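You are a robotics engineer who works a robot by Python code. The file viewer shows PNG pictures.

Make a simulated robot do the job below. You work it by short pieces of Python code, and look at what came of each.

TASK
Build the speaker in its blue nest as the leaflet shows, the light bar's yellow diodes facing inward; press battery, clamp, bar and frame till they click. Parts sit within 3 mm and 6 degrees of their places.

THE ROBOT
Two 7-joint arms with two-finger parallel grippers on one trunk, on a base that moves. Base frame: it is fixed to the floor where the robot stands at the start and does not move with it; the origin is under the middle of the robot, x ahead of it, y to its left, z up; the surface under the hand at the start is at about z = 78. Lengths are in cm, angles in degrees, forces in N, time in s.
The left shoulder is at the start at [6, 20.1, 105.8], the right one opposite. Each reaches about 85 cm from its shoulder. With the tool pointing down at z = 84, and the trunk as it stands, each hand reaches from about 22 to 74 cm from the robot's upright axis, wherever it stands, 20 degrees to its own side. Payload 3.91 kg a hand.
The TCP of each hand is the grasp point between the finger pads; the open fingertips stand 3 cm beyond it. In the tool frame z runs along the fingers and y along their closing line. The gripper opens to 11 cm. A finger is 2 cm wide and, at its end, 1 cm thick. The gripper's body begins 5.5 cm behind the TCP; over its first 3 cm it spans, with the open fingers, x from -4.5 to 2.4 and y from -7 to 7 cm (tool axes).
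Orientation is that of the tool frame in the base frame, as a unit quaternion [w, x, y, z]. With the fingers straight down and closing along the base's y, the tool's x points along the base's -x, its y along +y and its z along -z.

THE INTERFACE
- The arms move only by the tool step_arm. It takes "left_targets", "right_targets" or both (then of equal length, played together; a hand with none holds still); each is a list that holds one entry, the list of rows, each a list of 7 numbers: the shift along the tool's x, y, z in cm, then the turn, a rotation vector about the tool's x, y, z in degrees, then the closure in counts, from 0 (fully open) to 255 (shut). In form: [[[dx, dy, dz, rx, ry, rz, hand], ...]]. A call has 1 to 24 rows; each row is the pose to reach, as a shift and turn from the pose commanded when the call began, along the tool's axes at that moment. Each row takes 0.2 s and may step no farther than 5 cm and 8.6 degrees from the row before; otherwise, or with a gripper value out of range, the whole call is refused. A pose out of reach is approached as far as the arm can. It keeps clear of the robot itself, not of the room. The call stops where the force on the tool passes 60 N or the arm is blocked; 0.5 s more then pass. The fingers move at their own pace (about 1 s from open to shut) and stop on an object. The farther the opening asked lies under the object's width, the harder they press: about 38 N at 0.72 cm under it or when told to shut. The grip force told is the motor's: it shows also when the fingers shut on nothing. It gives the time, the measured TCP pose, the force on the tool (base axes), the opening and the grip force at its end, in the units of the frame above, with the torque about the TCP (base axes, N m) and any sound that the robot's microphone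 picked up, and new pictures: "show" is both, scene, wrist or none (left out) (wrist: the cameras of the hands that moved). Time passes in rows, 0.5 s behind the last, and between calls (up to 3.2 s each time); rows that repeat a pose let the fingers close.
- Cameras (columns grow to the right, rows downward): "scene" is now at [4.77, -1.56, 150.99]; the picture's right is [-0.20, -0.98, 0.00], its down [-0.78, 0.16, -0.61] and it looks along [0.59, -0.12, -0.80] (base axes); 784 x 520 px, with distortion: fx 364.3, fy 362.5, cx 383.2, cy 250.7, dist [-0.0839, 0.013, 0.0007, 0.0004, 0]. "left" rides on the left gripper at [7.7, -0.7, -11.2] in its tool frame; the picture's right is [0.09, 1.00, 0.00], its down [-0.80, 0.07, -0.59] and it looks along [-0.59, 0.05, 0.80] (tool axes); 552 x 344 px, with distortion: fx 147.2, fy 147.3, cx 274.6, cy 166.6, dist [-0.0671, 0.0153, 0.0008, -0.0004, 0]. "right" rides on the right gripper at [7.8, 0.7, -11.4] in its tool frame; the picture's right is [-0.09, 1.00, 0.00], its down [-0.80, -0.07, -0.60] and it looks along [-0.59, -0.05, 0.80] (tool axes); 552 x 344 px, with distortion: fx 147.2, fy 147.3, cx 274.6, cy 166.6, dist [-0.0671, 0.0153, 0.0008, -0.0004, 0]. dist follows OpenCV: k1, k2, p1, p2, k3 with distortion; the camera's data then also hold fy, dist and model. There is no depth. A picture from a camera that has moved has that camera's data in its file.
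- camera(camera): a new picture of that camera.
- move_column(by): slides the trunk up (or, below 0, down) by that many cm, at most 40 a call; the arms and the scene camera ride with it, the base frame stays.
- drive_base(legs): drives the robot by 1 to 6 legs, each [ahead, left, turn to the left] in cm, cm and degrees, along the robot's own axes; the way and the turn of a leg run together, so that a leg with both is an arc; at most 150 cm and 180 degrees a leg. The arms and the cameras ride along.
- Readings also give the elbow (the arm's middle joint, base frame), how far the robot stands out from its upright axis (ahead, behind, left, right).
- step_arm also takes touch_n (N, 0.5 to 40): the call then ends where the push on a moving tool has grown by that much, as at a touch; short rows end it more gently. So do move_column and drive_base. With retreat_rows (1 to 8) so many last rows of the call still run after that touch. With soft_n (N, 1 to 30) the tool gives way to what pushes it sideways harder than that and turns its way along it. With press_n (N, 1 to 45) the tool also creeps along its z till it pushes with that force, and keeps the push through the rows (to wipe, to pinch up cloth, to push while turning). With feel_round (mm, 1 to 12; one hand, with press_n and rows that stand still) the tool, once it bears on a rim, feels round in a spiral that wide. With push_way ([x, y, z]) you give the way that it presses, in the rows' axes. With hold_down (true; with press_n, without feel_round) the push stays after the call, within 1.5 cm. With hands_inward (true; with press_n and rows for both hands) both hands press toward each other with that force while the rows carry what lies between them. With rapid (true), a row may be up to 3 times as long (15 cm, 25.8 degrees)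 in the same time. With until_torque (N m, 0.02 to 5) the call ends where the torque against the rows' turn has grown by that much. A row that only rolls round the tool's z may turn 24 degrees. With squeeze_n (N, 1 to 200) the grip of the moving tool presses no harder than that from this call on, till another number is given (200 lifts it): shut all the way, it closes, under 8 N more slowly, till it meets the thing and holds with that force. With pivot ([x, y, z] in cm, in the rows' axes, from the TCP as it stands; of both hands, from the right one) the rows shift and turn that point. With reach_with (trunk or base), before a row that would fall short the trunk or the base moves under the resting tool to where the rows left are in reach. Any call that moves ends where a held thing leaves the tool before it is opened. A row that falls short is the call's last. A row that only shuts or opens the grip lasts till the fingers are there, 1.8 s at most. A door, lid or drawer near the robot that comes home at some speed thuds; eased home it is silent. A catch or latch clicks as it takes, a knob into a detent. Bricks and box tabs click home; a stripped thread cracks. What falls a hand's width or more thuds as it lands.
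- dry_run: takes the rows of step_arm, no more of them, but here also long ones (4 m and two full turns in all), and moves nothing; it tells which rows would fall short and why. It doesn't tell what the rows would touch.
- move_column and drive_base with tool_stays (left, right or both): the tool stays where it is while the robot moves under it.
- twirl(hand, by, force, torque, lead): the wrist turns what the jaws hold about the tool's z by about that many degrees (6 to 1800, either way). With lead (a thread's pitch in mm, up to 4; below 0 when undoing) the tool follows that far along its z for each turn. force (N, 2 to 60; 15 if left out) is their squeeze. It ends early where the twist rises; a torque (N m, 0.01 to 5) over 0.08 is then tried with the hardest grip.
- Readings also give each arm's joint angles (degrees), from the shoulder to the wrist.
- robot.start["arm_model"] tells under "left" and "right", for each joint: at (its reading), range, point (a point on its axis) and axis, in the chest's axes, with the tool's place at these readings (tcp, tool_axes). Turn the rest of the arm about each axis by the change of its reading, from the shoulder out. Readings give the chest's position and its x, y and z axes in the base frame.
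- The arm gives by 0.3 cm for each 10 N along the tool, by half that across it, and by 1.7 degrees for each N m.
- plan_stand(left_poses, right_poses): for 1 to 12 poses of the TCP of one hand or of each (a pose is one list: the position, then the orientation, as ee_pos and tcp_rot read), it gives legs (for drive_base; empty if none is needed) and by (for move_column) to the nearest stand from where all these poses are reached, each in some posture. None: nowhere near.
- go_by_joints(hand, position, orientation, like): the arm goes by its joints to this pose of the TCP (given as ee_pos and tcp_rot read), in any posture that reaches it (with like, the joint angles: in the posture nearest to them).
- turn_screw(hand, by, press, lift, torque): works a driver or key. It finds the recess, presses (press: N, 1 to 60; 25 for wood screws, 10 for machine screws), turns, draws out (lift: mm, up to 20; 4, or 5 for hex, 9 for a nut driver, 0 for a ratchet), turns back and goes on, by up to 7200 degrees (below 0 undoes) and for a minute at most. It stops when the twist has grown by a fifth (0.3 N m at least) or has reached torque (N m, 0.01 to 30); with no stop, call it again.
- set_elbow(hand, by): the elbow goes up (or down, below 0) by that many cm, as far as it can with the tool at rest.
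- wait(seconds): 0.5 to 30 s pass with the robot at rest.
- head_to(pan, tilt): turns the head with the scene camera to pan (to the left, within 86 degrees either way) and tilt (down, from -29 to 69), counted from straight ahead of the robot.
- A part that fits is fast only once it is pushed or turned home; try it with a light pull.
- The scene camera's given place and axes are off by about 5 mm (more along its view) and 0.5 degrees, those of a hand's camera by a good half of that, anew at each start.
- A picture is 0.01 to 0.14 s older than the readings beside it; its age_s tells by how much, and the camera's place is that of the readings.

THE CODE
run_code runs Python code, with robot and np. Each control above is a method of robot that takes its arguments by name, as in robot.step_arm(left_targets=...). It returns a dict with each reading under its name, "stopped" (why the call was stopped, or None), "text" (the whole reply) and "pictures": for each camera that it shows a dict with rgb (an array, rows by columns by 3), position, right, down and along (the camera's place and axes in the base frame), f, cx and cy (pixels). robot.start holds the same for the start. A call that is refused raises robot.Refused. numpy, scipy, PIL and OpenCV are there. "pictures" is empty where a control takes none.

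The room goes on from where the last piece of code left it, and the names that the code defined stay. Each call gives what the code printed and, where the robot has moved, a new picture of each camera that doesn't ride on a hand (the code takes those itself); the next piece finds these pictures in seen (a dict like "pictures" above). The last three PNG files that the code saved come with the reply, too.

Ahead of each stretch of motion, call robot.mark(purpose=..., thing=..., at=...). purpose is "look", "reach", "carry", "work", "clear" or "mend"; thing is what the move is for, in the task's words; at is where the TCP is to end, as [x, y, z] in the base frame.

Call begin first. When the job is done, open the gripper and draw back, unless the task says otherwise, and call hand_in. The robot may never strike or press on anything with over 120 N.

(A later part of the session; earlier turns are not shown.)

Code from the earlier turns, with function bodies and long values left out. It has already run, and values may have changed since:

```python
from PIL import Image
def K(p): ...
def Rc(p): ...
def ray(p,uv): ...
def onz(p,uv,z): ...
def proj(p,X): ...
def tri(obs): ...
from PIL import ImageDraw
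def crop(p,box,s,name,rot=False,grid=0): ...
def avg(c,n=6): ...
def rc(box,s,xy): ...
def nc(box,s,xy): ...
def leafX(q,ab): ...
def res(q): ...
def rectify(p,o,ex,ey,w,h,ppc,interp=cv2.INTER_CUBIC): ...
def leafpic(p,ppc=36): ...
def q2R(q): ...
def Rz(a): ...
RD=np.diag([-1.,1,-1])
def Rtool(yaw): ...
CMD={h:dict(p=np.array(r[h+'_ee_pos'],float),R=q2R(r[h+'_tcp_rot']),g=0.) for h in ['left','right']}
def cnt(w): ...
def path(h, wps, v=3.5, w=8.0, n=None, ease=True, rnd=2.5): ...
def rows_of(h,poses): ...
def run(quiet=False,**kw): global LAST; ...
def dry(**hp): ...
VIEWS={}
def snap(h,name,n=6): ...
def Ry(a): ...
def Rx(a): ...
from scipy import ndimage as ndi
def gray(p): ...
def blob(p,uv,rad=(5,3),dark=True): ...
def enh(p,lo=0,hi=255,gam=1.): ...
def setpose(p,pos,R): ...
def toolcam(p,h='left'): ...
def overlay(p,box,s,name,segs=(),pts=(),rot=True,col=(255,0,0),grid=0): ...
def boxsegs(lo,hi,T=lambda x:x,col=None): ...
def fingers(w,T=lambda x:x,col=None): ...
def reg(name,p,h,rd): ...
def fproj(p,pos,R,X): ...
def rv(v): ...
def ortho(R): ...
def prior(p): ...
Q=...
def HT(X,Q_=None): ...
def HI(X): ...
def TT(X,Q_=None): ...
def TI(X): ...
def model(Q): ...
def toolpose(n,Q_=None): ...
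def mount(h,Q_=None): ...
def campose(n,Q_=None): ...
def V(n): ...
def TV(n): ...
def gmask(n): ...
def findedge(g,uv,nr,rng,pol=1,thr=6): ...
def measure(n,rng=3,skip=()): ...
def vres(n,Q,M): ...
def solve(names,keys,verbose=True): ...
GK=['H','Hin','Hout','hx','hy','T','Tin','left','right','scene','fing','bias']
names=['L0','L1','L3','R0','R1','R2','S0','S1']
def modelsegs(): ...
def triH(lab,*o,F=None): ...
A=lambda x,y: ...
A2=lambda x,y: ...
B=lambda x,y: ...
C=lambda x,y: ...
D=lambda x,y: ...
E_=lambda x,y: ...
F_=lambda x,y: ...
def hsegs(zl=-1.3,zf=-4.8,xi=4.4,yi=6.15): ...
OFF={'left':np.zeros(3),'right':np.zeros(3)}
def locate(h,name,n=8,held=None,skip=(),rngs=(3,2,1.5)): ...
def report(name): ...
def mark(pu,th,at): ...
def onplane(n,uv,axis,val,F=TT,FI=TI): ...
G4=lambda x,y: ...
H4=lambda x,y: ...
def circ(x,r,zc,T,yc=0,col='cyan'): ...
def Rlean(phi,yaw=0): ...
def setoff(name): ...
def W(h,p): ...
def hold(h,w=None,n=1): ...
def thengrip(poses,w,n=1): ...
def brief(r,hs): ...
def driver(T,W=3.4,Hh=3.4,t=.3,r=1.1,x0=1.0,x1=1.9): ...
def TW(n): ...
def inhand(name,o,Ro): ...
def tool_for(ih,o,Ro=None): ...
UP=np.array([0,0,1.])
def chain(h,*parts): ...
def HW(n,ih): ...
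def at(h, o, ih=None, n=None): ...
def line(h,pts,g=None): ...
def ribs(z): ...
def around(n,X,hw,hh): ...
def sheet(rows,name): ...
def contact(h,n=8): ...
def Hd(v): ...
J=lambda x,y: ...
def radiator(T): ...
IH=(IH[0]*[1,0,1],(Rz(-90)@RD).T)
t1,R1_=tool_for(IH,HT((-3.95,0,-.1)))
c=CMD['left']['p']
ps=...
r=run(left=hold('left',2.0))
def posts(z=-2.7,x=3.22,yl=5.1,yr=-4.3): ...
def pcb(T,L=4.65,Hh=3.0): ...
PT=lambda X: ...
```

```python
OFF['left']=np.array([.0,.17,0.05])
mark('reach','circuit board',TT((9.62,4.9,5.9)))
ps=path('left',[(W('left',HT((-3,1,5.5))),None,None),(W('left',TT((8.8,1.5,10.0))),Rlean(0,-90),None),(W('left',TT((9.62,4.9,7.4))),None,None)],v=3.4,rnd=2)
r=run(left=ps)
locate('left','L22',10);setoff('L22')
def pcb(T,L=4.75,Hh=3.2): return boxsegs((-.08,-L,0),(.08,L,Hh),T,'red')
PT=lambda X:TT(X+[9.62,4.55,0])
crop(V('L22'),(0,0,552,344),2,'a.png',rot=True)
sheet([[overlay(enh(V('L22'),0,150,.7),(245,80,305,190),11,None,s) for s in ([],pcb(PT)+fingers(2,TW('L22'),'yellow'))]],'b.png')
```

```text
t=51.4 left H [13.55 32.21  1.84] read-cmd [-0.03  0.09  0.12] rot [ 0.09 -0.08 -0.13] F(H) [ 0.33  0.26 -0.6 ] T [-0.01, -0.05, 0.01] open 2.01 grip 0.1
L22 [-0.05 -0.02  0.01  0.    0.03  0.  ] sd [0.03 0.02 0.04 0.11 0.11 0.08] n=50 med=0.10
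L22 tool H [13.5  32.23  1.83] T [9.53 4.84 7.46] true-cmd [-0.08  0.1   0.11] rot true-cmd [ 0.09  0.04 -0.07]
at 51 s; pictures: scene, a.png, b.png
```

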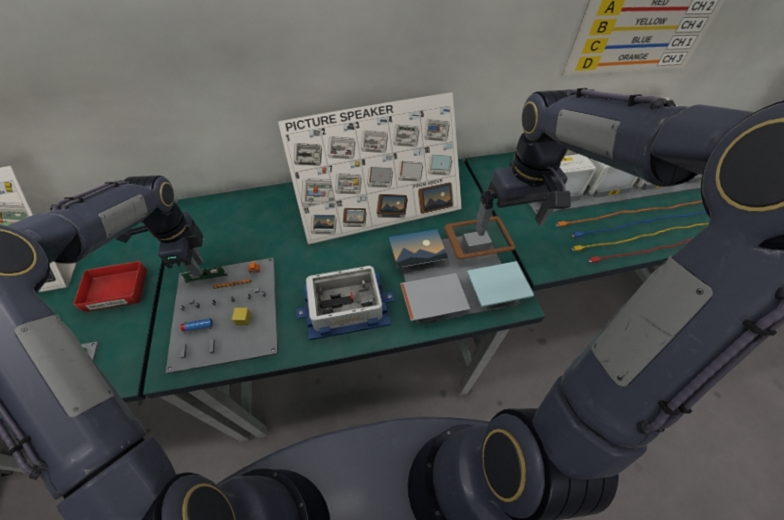

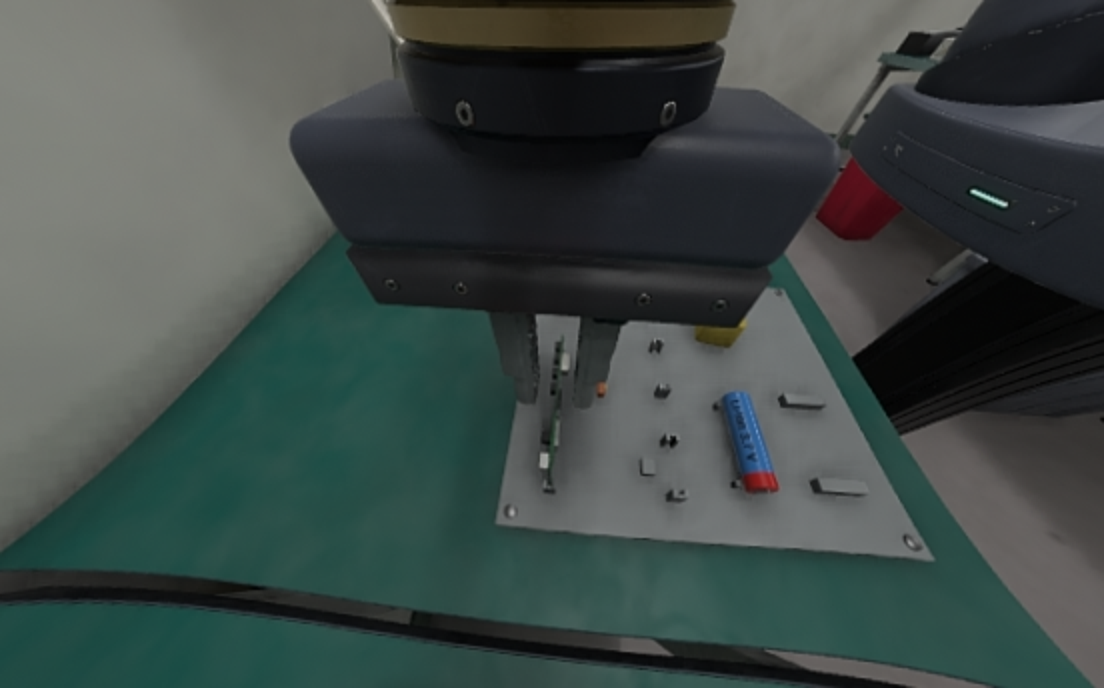

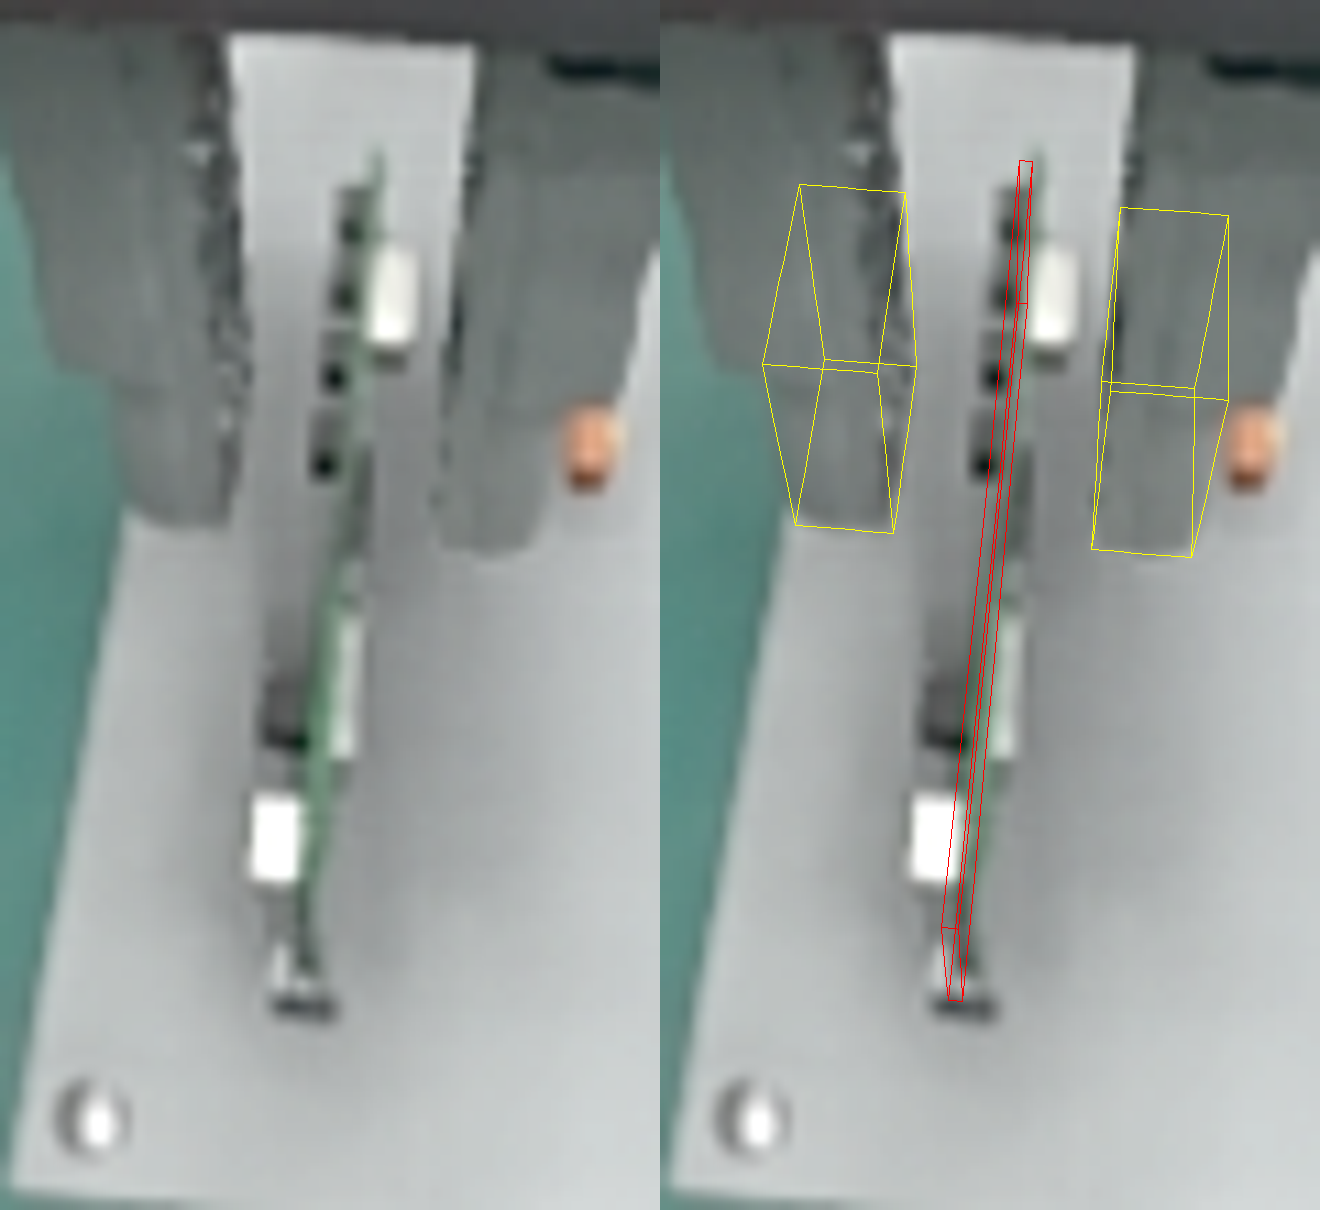

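```python
K17=lambda x,y:('L17',rc((315,55,375,160),10,(x,y)));K22=lambda x,y:('L22',rc((245,80,305,190),11,(x,y)))
triH('button',K17(293,395),K22(328,430),F=TI);triH('jack',K17(170,712),K22(287,705),F=TI);triH('TR',K17(428,72),K22(378,145),F=TI)
ps=path('left',[(W('left',TT((9.5,5.15,5.85))),None,None)],n=3)
r=run(left=thengrip(ps+[ps[-1]],0),squeeze_n=30)
locate('left','L23',8,held=((-5.6,-.6,2),(4.5,.6,6)))
im1=overlay(enh(V('L23'),0,150,.7),(255,80,300,190),10,None,pcb(lambda X:TT(X+[9.5,4.55,0])))
assert r['left_opening']<.4
IH=inhand('L23',TT((9.5,4.55,0)),Rz(Q['T'][3]));print(IH[0]);IH=(IH[0]*[1,0,1],(Rz(-90)@RD).T)
OFF['left']=np.array([.02,0.,-.07])
t1,R1_=tool_for(IH,HT((3.1,.41,-1.9)))
mark('carry','circuit board',t1-1.6*UP)
c=CMD['left']['p']
ps=chain('left',([(c+1.4*UP,None,None)],dict(n=2)),([(c+7.3*UP,None,None),(W('left',t1+3.8*UP),R1_,None),(W('left',t1),None,None)],dict(v=3.3,rnd=1.5)))
r=run(left=ps)
locate('left','L24',10,held=((-5.6,-.6,2),(4.5,.6,6)))
print('pcb in H',HI(HW('L24',IH)([(0,0,0),(0,4.75,0),(0,-4.75,0)])))
sheet([[im1]+[overlay(enh(V('L24'),0,200,.7),(255,80,300,190),10,None,s) for s in ([],pcb(HW('L24',IH)))]],'a.png');overlay(enh(V('L24'),0,200,.8),(160,60,320,190),9,'b.png',modelsegs())
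```

```text
button [9.76 3.83 3.27] [[-0.1, -0.2], [0.1, 0.2]]
jack [9.88 7.11 3.24] [[-0.0, -0.1], [0.0, 0.1]]
TR [ 9.49 -0.37  3.37] [[-0.1, -0.2], [0.1, 0.2]]
t=53.7 left H [13.39 32.43  0.21] read-cmd [-0.15 -0.02  0.1 ] rot [0.16 0.01 0.44] F(H) [-2.15  2.18  1.5 ] T [0.04, 0.11, 0.06] open 0.25 grip 37.8
  !! None ['left_mean force: [-0.61, 0.39, 0.31]', 'right_mean force: [0.15, 0.25, -0.08]']
L23 [-0.05  0.02 -0.01  0.01  0.01 -0.03] sd [0.03 0.02 0.04 0.11 0.11 0.08] n=52 med=0.11
L23 tool H [13.35 32.54  0.23] T [9.38 5.15 5.87] true-cmd [-0.2   0.08  0.13] rot true-cmd [0.18 0.11 0.41]
[-0.62  0.12  5.86]
t=57.3 left H [3.16 1.07 4.07] read-cmd [0.07 0.05 0.03] rot [ 0.17 -0.15  0.33] F(H) [-0.3   0.04  0.  ] T [0.0, -0.05, -0.01] open 0.23 grip 37.6
L24 [ 0.01 -0.02  0.07 -0.01  0.02 -0.02] sd [0.01 0.01 0.02 0.11 0.12 0.07] n=116 med=0.22
L24 tool H [3.13 1.05 4.05] T [ -0.82 -26.34   9.68] true-cmd [0.05 0.03 0.01] rot true-cmd [ 0.17 -0.02  0.33]
pcb in H [[ 3.14  0.45 -1.82]
 [ 3.11  5.2  -1.81]
 [ 3.17 -4.3  -1.83]]
at 57 s; pictures: scene, a.png, b.png
```

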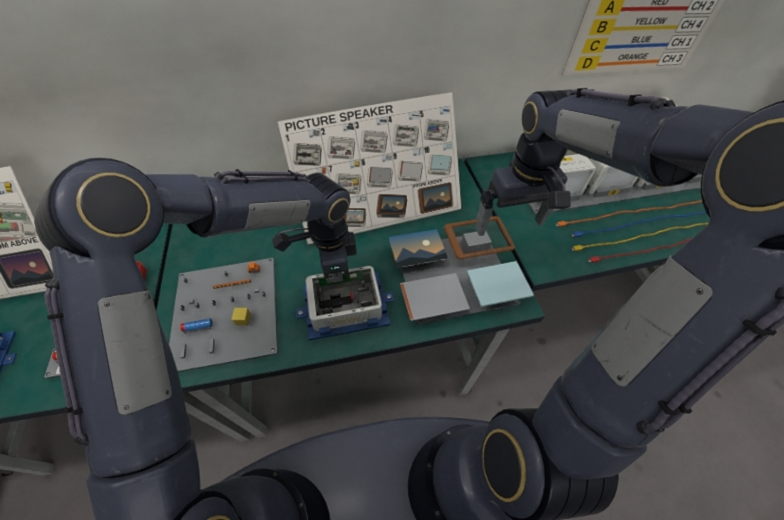

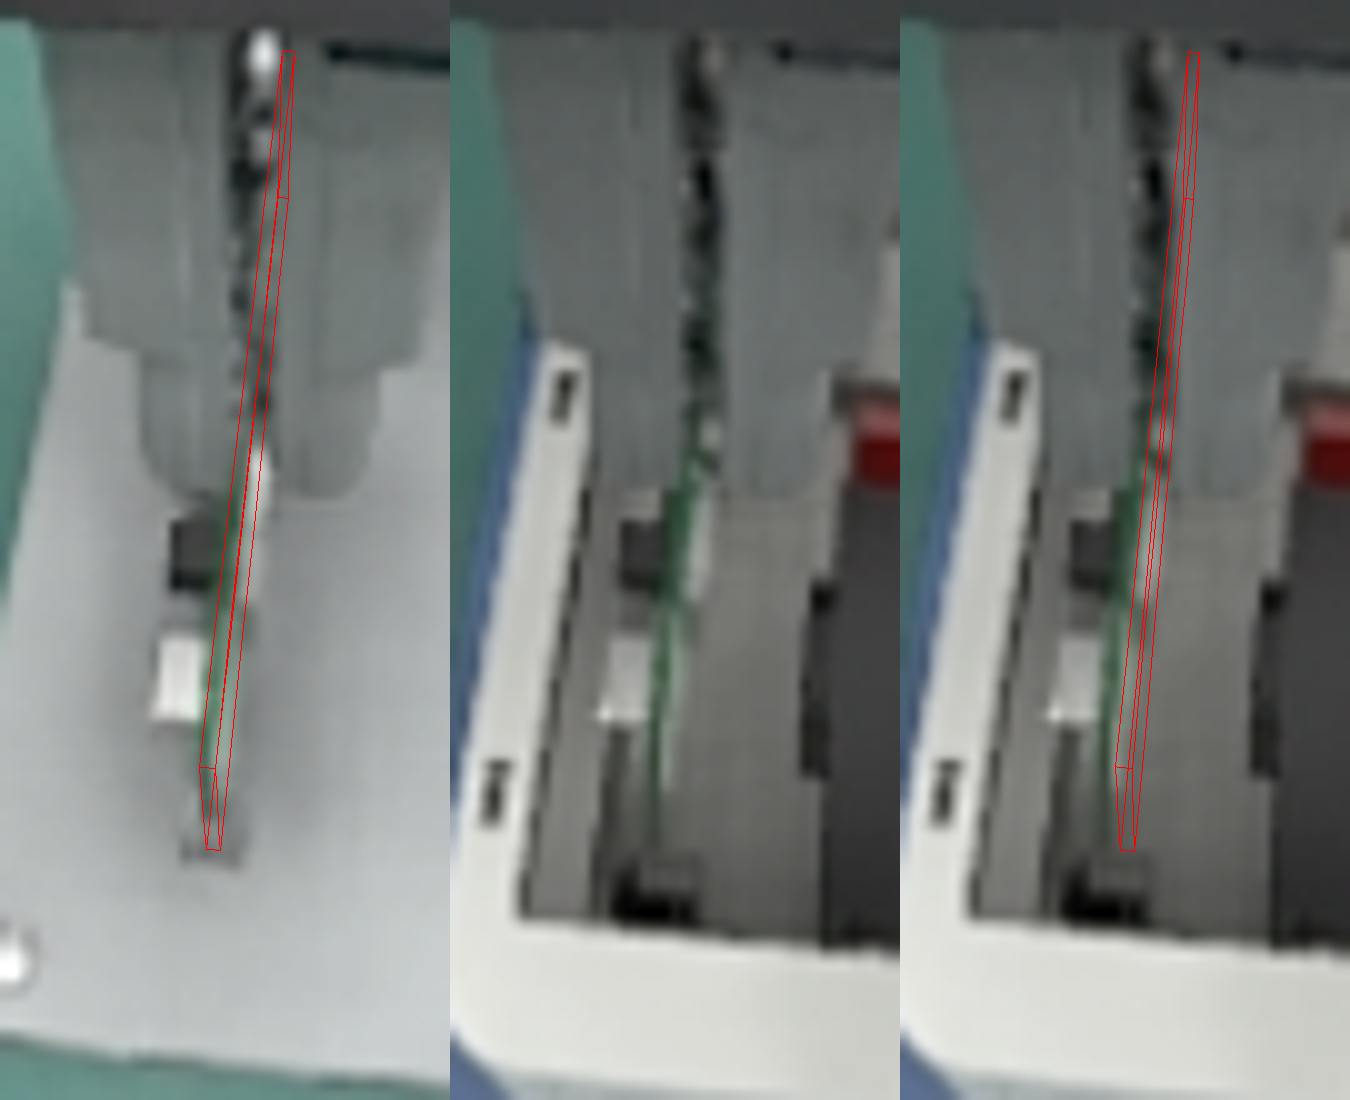

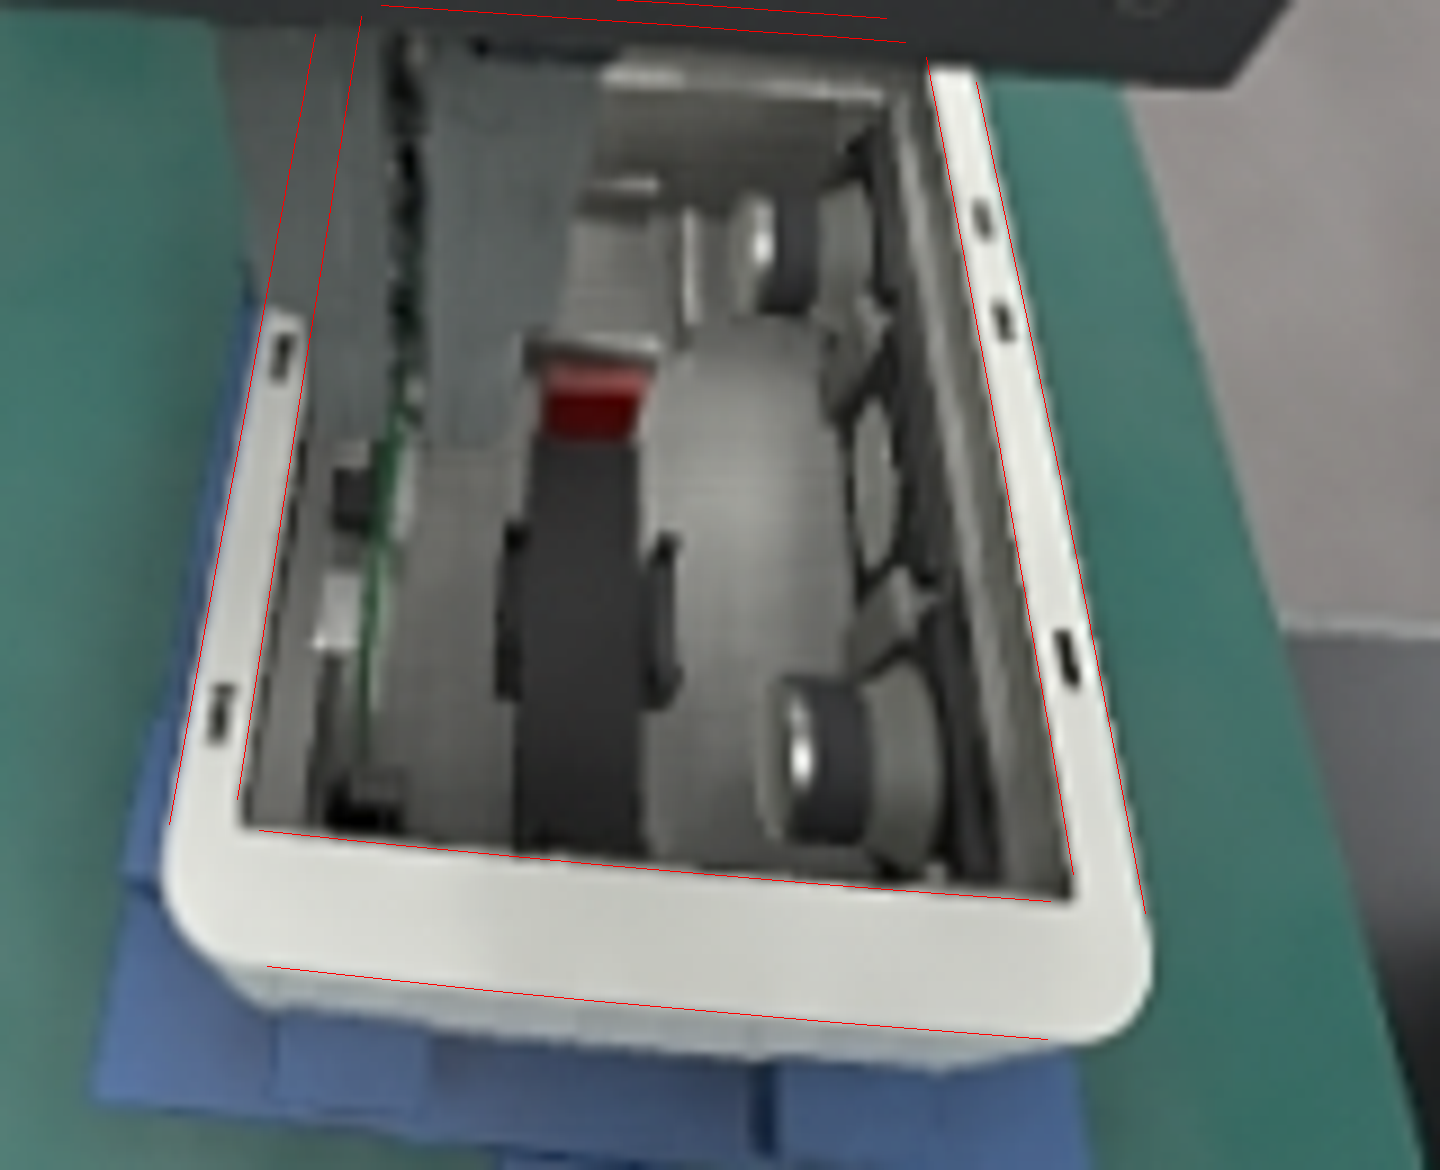

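```python
VIEWS['L24']['rgb']=avg('left',30)['rgb']
def green(p): a=p['rgb'].astype(float);return a[...,1]-(a[...,0]+a[...,2])/2
def toolplane(n,uv,axis,val):
    p=TV(n);d=ray(p,uv);o=p['position'];return o+d*((val-o[axis])/d[:,axis])[:,None]
for n,zt in [('L24',2.55),('L23',2.55),('L22',4.15)]:
    G=green(VIEWS[n]);print(n)
    for v in range(104,146,3):
        u0=int(round(279+(146-v)*.13));us=np.arange(u0-5,u0+6);w=G[v-1:v+2,us].mean(0);w=np.clip(w-w.max()*.4,0,None);u=(w*us).sum()/w.sum()
        print('  ',v,round(u,2),round(G[v,us].max(),1),'top',toolplane(n,(u,v),2,zt)[0],'end',toolplane(n,(u,v),0,4.15)[0] if v<114 else '')
Sx=avg('scene',10);Sx=setpose(Sx,*campose('S1'))
overlay(enh(Sx,0,150,.7),(300,255,385,320),16,'a.png',pcb(HW('L24',IH),Hh=3.3)+modelsegs(),rot=False)
sheet([[overlay(enh(V('L24'),10,110,.8),(268,92,298,150),22,None,s) for s in ([],[HT([(3.2,5.24,-2.8),(3.2,4.0,-2.8)])]+boxsegs((2.8,4.95,-2.8),(3.6,5.45,-2.8),HT,'yellow'))]],'b.png')
```

```text
L24
   104 283.31 1.5 top [5.02 0.49 2.55] end [4.15 0.77 6.27]
   107 279.51 4.5 top [4.72 0.17 2.55] end [4.15 0.29 4.77]
   110 279.38 6.5 top [4.44 0.18 2.55] end [4.15 0.24 3.61]
   113 278.91 9.5 top [4.15 0.17 2.55] end [4.15 0.17 2.56]
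   116 278.83 10.5 top [3.86 0.19 2.55] end 
   119 278.59 13.5 top [3.57 0.2  2.55] end 
   122 277.95 15.5 top [3.26 0.17 2.55] end 
   125 277.74 15.0 top [2.95 0.18 2.55] end 
   128 277.13 13.5 top [2.63 0.15 2.55] end 
   131 276.99 12.5 top [2.3  0.17 2.55] end 
   134 276.69 12.0 top [1.97 0.17 2.55] end 
   137 276.07 16.0 top [1.62 0.14 2.55] end 
   140 275.89 14.0 top [1.27 0.15 2.55] end 
   143 275.31 11.0 top [0.91 0.12 2.55] end 
L23
   104 284.17 2.0 top [5.03 0.57 2.55] end [4.15 0.88 6.31]
   107 282.19 3.5 top [4.74 0.42 2.55] end [4.15 0.58 4.88]
   110 279.24 7.5 top [4.44 0.17 2.55] end [4.15 0.23 3.6 ]
   113 278.77 9.5 top [4.15 0.16 2.55] end [4.15 0.16 2.56]
   116 278.71 15.5 top [3.86 0.18 2.55] end 
   119 278.48 17.5 top [3.57 0.19 2.55] end 
   122 277.9 16.0 top [3.26 0.16 2.55] end 
   125 277.7 14.0 top [2.95 0.17 2.55] end 
   128 277.16 11.0 top [2.63 0.15 2.55] end 
   131 276.99 11.0 top [2.3  0.17 2.55] end 
   134 276.67 10.5 top [1.97 0.17 2.55] end 
   137 276.08 11.5 top [1.62 0.14 2.55] end 
   140 275.88 10.0 top [1.27 0.15 2.55] end 
   143 275.59 6.0 top [0.91 0.15 2.55] end 
L22
   104 283.79 2.0 top [4.65 0.66 4.15] end [4.15 0.83 6.29]
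   107 284.02 3.0 top [4.35 0.72 4.15] end [4.15 0.79 4.95]
   110 283.73 2.5 top [4.04 0.73 4.15] end [4.15 0.7  3.76]
   113 279.23 5.5 top [3.68 0.29 4.15] end [4.15 0.2  2.57]
   116 280.12 4.0 top [3.37 0.42 4.15] end 
   119 280.86 3.5 top [3.05 0.54 4.15] end 
   122 277.0 8.0 top [2.68 0.15 4.15] end 
   125 277.0 6.5 top [2.33 0.18 4.15] end 
   128 276.0 9.5 top [1.97 0.11 4.15] end 
   131 276.03 6.5 top [1.61 0.14 4.15] end 
   134 276.0 5.5 top [1.24 0.18 4.15] end 
   137 275.13 6.5 top [0.86 0.11 4.15] end 
   140 277.28 3.0 top [0.49 0.4  4.15] end 
   143 274.94 4.0 top [0.07 0.16 4.15] end
at 57 s; pictures: a.png, b.png
```

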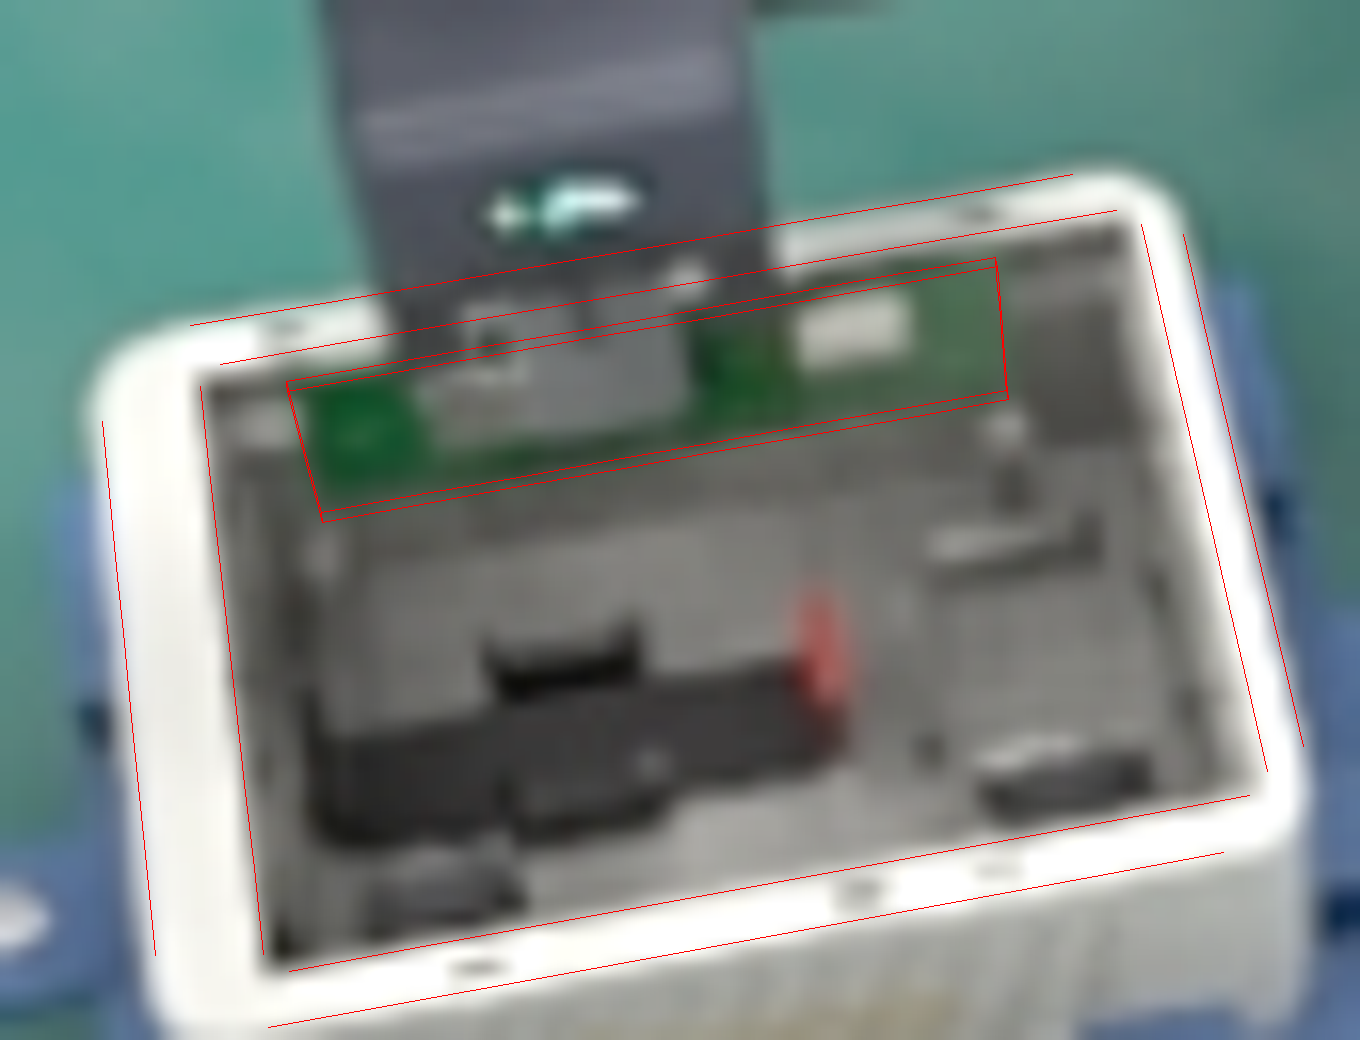

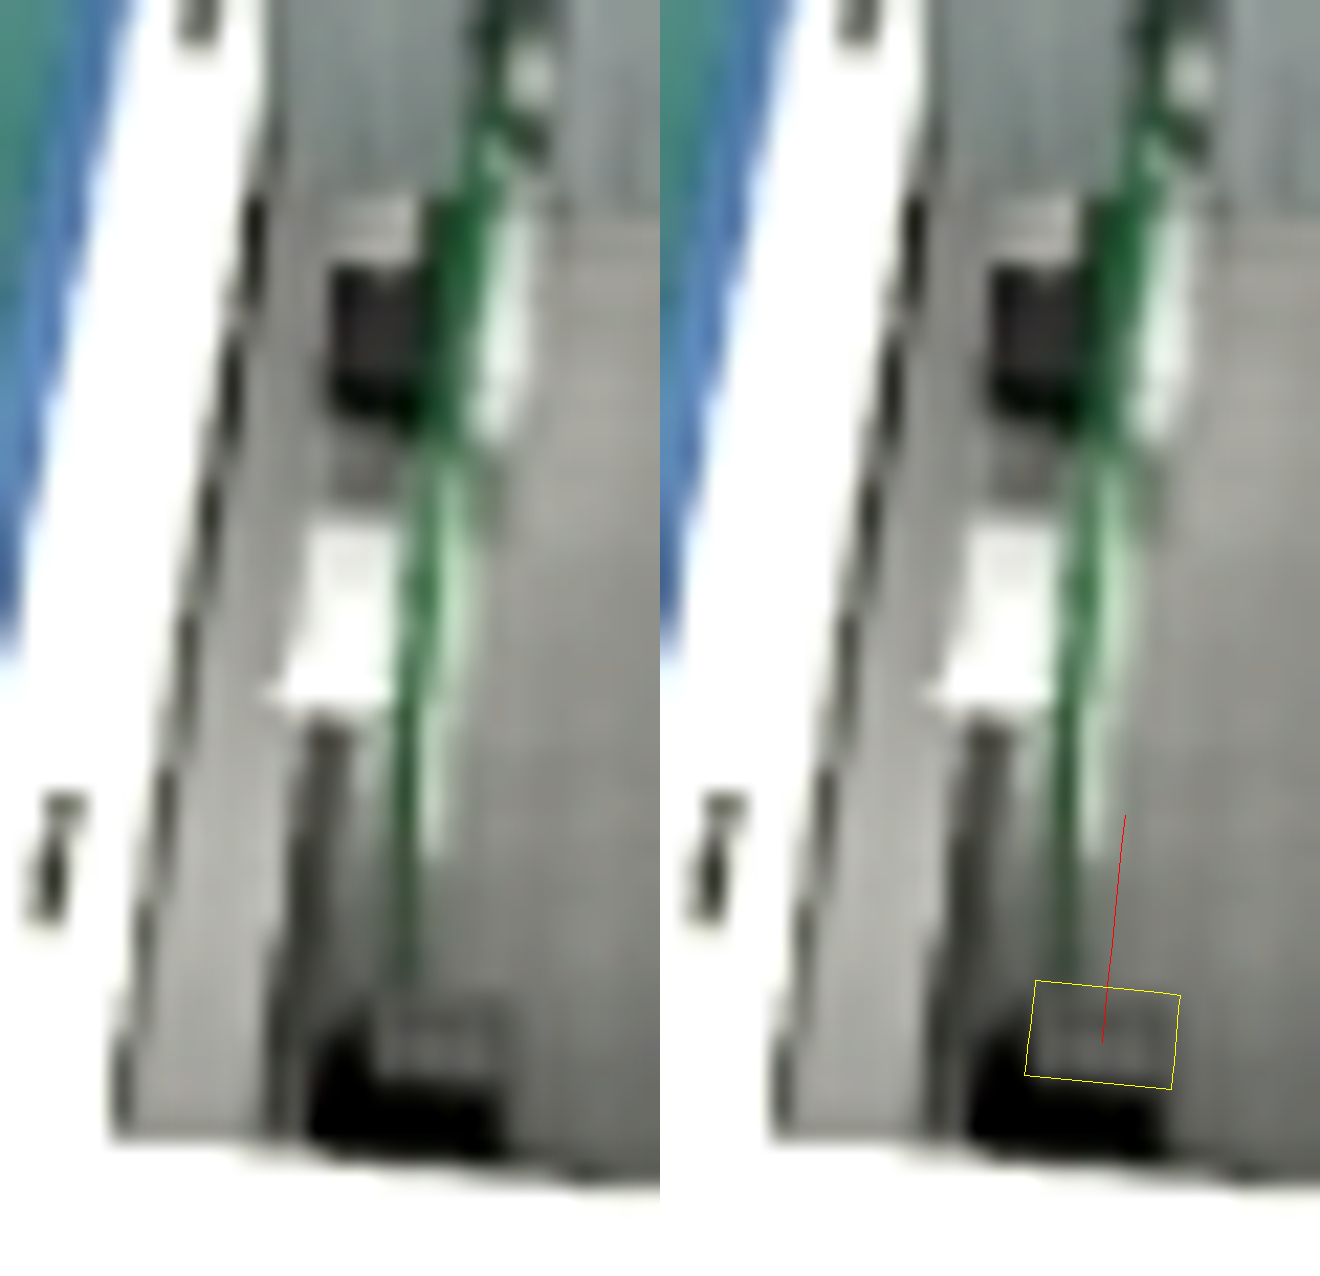

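```python
def avgf(c,n):
    ps=[robot.camera(camera=c)['pictures'][c] for i in range(n)]
    return np.mean([q['rgb'].astype(float) for q in ps],0)
def scene(name,n=12,skip=()):
    p=avg('scene',n);reg(name,p,'scene',{});p['skip']=skip;Q[name]=np.zeros(6)
    for rng in (2.5,1.5): measure(name,rng);solve([name],[],rng==1.5)
scene('S2',20,skip=('tL',))
locate('right','R3',20)
def board(a=.02,b=.038,yb=.30,x0=-.62):
    def T(X):
        X=np.asarray(X,float).reshape(-1,3);x=x0+X[:,1];z=5.86-X[:,2]
        return np.c_[x,X[:,0]+yb+a*(x-4.13)+b*(z-5.86),z]
    return T
BW=lambda n,**k:(lambda X:TW(n)(board(**k)(X)))
print(HI(BW('L24')([(0,4.75,0),(0,-4.75,0)])))
def rectH(n,o,ex,ey,w,h,ppc,lo=10,hi=130):
    return Image.fromarray(rectify(enh(V(n),lo,hi,.8),HT(o),Hd(ex),Hd(ey),w,h,ppc))
def gridH(im,o,ppc,xs,ys,col=(255,0,0)):
    d=ImageDraw.Draw(im)
    for x in xs: d.line([(0,(o[0]-x)*ppc),(im.width,(o[0]-x)*ppc)],fill=col)
    for y in ys: d.line([((o[1]-y)*ppc,0),((o[1]-y)*ppc,im.height)],fill=col)
    return im
rowsim=[]
for n in ['S2','R3']:
    for z in (-1.82,1.5):
        o=(4.5,6.5,z);rowsim.append([gridH(rectH(n,o,(0,-1,0),(-1,0,0),12,2.4,120),o,120,[3.2],[5.2,-4.3])])
sheet(rowsim,'a.png')
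overlay(enh(V('R3'),0,200,.8),around('R3',HT((3,0,0)),40,22),16,'b.png',pcb(BW('L24'),Hh=3.3))
for n,z,pol in [('S2',-1.82,1),('S2',1.5,-1),('R3',1.5,-1)]:
    G=green(VIEWS[n]);out=[]
    for y in np.arange(4.6,-4.1,-.6):
        xs=np.arange(2.4,4.2,.02);a=0
        for dy in (-.25,0,.25):
            U=proj(V(n),HT(np.c_[xs,0*xs+y+dy,0*xs+z]));a=a+ndi.map_coordinates(G,[U[:,1],U[:,0]],order=1)/3
        d=ndi.gaussian_filter1d(a,7,order=1,mode='nearest')*pol;out.append((round(y,1),round(xs[d.argmax()],2),round(d.max()*10,1)))
    print(n,z,[tuple(map(float,o)) for o in out])
```

```text
S2 [ 0.   -0.02  0.04 -0.04 -0.02  0.05] sd [0.07 0.07 0.07 0.05 0.06 0.05] n=246 med=0.14
R3 [ 0.04 -0.11  0.02 -0.02 -0.04 -0.06] sd [0.05 0.03 0.06 0.06 0.09 0.07] n=200 med=0.36
R3 tool H [ -1.65 -32.23  17.98] T [ -5.59 -59.63  23.61] true-cmd [-0.28  0.25  0.01] rot true-cmd [ 0.05  0.09 -0.14]
[[ 3.41  5.2  -1.8 ]
 [ 3.28 -4.3  -1.83]]
S2 -1.82 [(4.6, 3.4, 3.6), (4.0, 3.38, 3.9), (3.4, 3.26, 3.4), (2.8, 3.22, 3.1), (2.2, 3.18, 2.4), (1.6, 3.06, 1.8), (1.0, 3.12, 1.8), (0.4, 3.14, 1.8), (-0.2, 3.28, 3.1), (-0.8, 3.34, 3.8), (-1.4, 3.28, 3.1), (-2.0, 3.22, 2.6), (-2.6, 3.24, 2.5), (-3.2, 3.22, 2.7), (-3.8, 3.32, 2.8)]
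S2 1.5 [(4.6, 3.3, 3.3), (4.0, 3.18, 3.7), (3.4, 2.92, 2.5), (2.8, 3.46, 0.4), (2.2, 3.84, 0.9), (1.6, 4.0, 0.4), (1.0, 3.5, 0.2), (0.4, 3.5, 0.3), (-0.2, 3.2, 1.3), (-0.8, 2.96, 3.0), (-1.4, 2.84, 1.8), (-2.0, 3.44, 0.7), (-2.6, 3.44, 1.5), (-3.2, 3.4, 2.5), (-3.8, 3.34, 3.3)]
R3 1.5 [(4.6, 2.8, 0.1), (4.0, 2.76, 0.3), (3.4, 2.78, 0.3), (2.8, 3.78, 0.2), (2.2, 3.64, 0.3), (1.6, 3.54, 0.1), (1.0, 3.62, 0.2), (0.4, 3.58, 0.9), (-0.2, 3.48, 2.3), (-0.8, 3.46, 3.2), (-1.4, 3.48, 2.7), (-2.0, 3.56, 1.9), (-2.6, 3.58, 1.8), (-3.2, 3.56, 2.3), (-3.8, 3.44, 3.6)]
at 57 s; pictures: a.png, b.png
```

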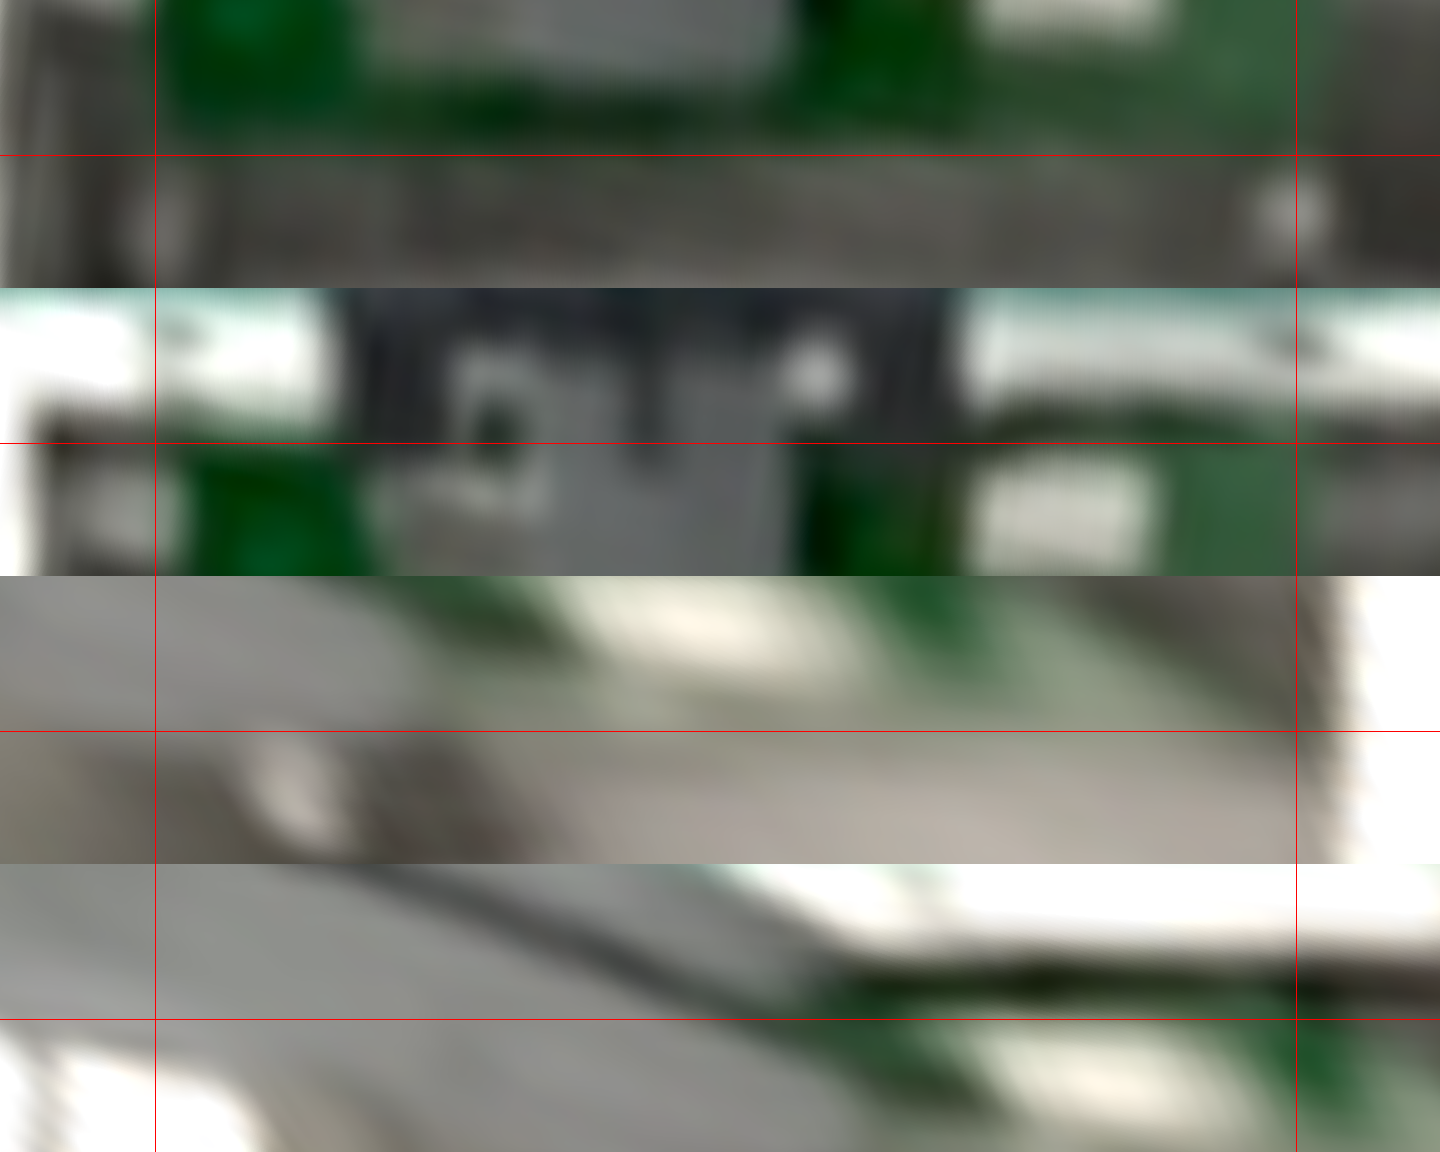

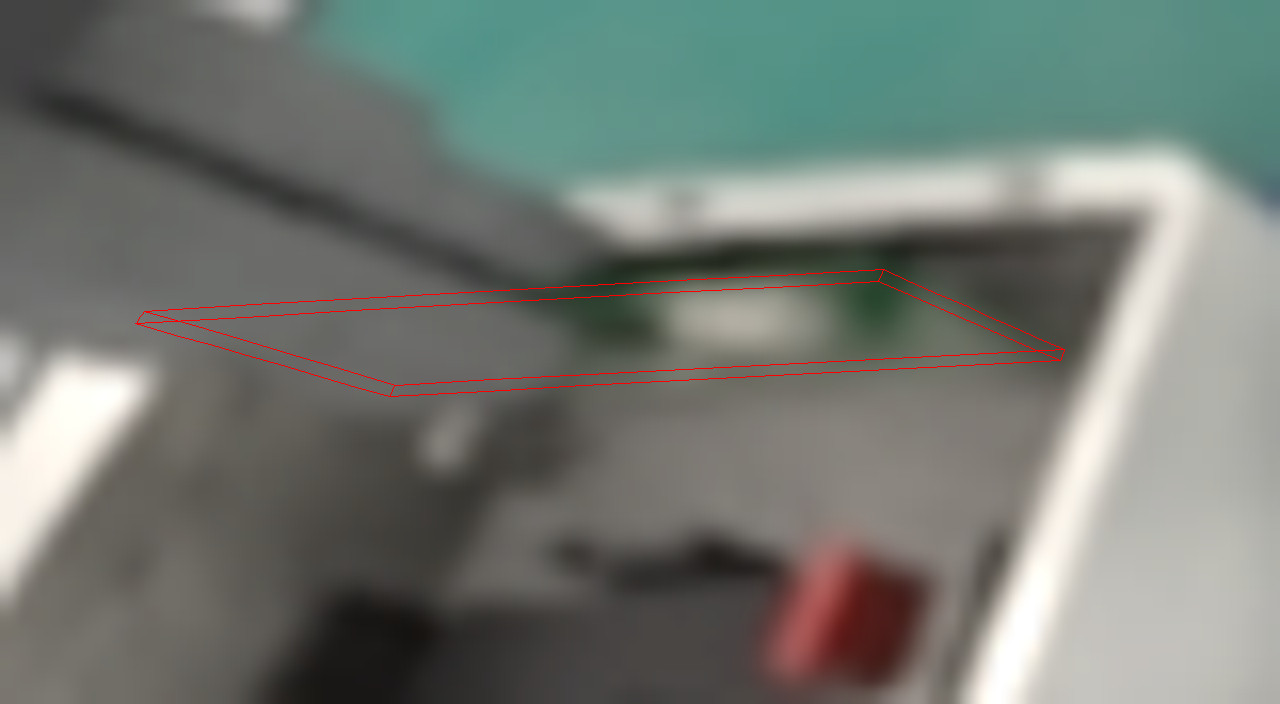

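```python
B_=board();o=B_((0,0,0))[0];Rb=ortho(np.stack([B_(e)[0]-o for e in np.eye(3)],1));IH=(o,Rb)
def atR(h,o,Ro=None,n=None,ih=None):
    n=n or [k for k in names if VIEWS[k]['hand']==h][-1]
    t,R=tool_for(ih or IH,HT(o),Ro);t0,R0=toolpose(n);c=VIEWS[n]['cmd']
    return (c['p']+t-t0,R@R0.T@c['R'],CMD[h]['g'])
p,R,g_=atR('left',(3.2,.44,-2.45))
r=run(left=path('left',[(p,R,None)],n=3))
locate('left','L25',12,held=((-5.6,-.6,2),(4.5,.6,6)))
print('pcb in H',HI(HW('L25',IH)([(0,4.75,0),(0,-4.85,0),(0,0,3.3)])))
scene('S3',12,skip=('tL',))
sheet([[overlay(enh(V('L25'),10,110,.8),(268,92,298,150),20,None,s) for s in ([],[HT([(3.2,5.24,-2.8),(3.2,4.0,-2.8)])]+boxsegs((2.8,4.95,-2.8),(3.6,5.45,-2.8),HT,'yellow'))]],'b.png')
o=(4.5,6.5,-2.45);sheet([[gridH(rectH('S3',o,(0,-1,0),(-1,0,0),12,2.4,120),o,120,[3.12],[5.2,-4.4])]],'a.png')
```

```text
t=59.0 left H [3.   1.07 3.38] read-cmd [-0.04  0.03 -0.02] rot [ 0.1 -0.3 -0. ] F(H) [-0.58  0.17 -0.8 ] T [0.02, -0.02, -0.02] open 0.23 grip 37.8
L25 [0.01 0.01 0.05 0.01 0.02 0.01] sd [0.01 0.01 0.02 0.11 0.12 0.07] n=115 med=0.24
L25 tool H [3.06 1.08 3.35] T [ -0.9  -26.32   8.98] true-cmd [ 0.01  0.04 -0.05] rot true-cmd [ 0.16 -0.22  0.03]
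pcb in H [[ 3.2   5.2  -2.51]
 [ 3.15 -4.4  -2.51]
 [ 3.16  0.46  0.79]]
S3 [ 0.01 -0.02  0.03 -0.05 -0.02  0.05] sd [0.07 0.07 0.07 0.05 0.05 0.05] n=242 med=0.13
at 59 s; pictures: scene, b.png, a.png
```

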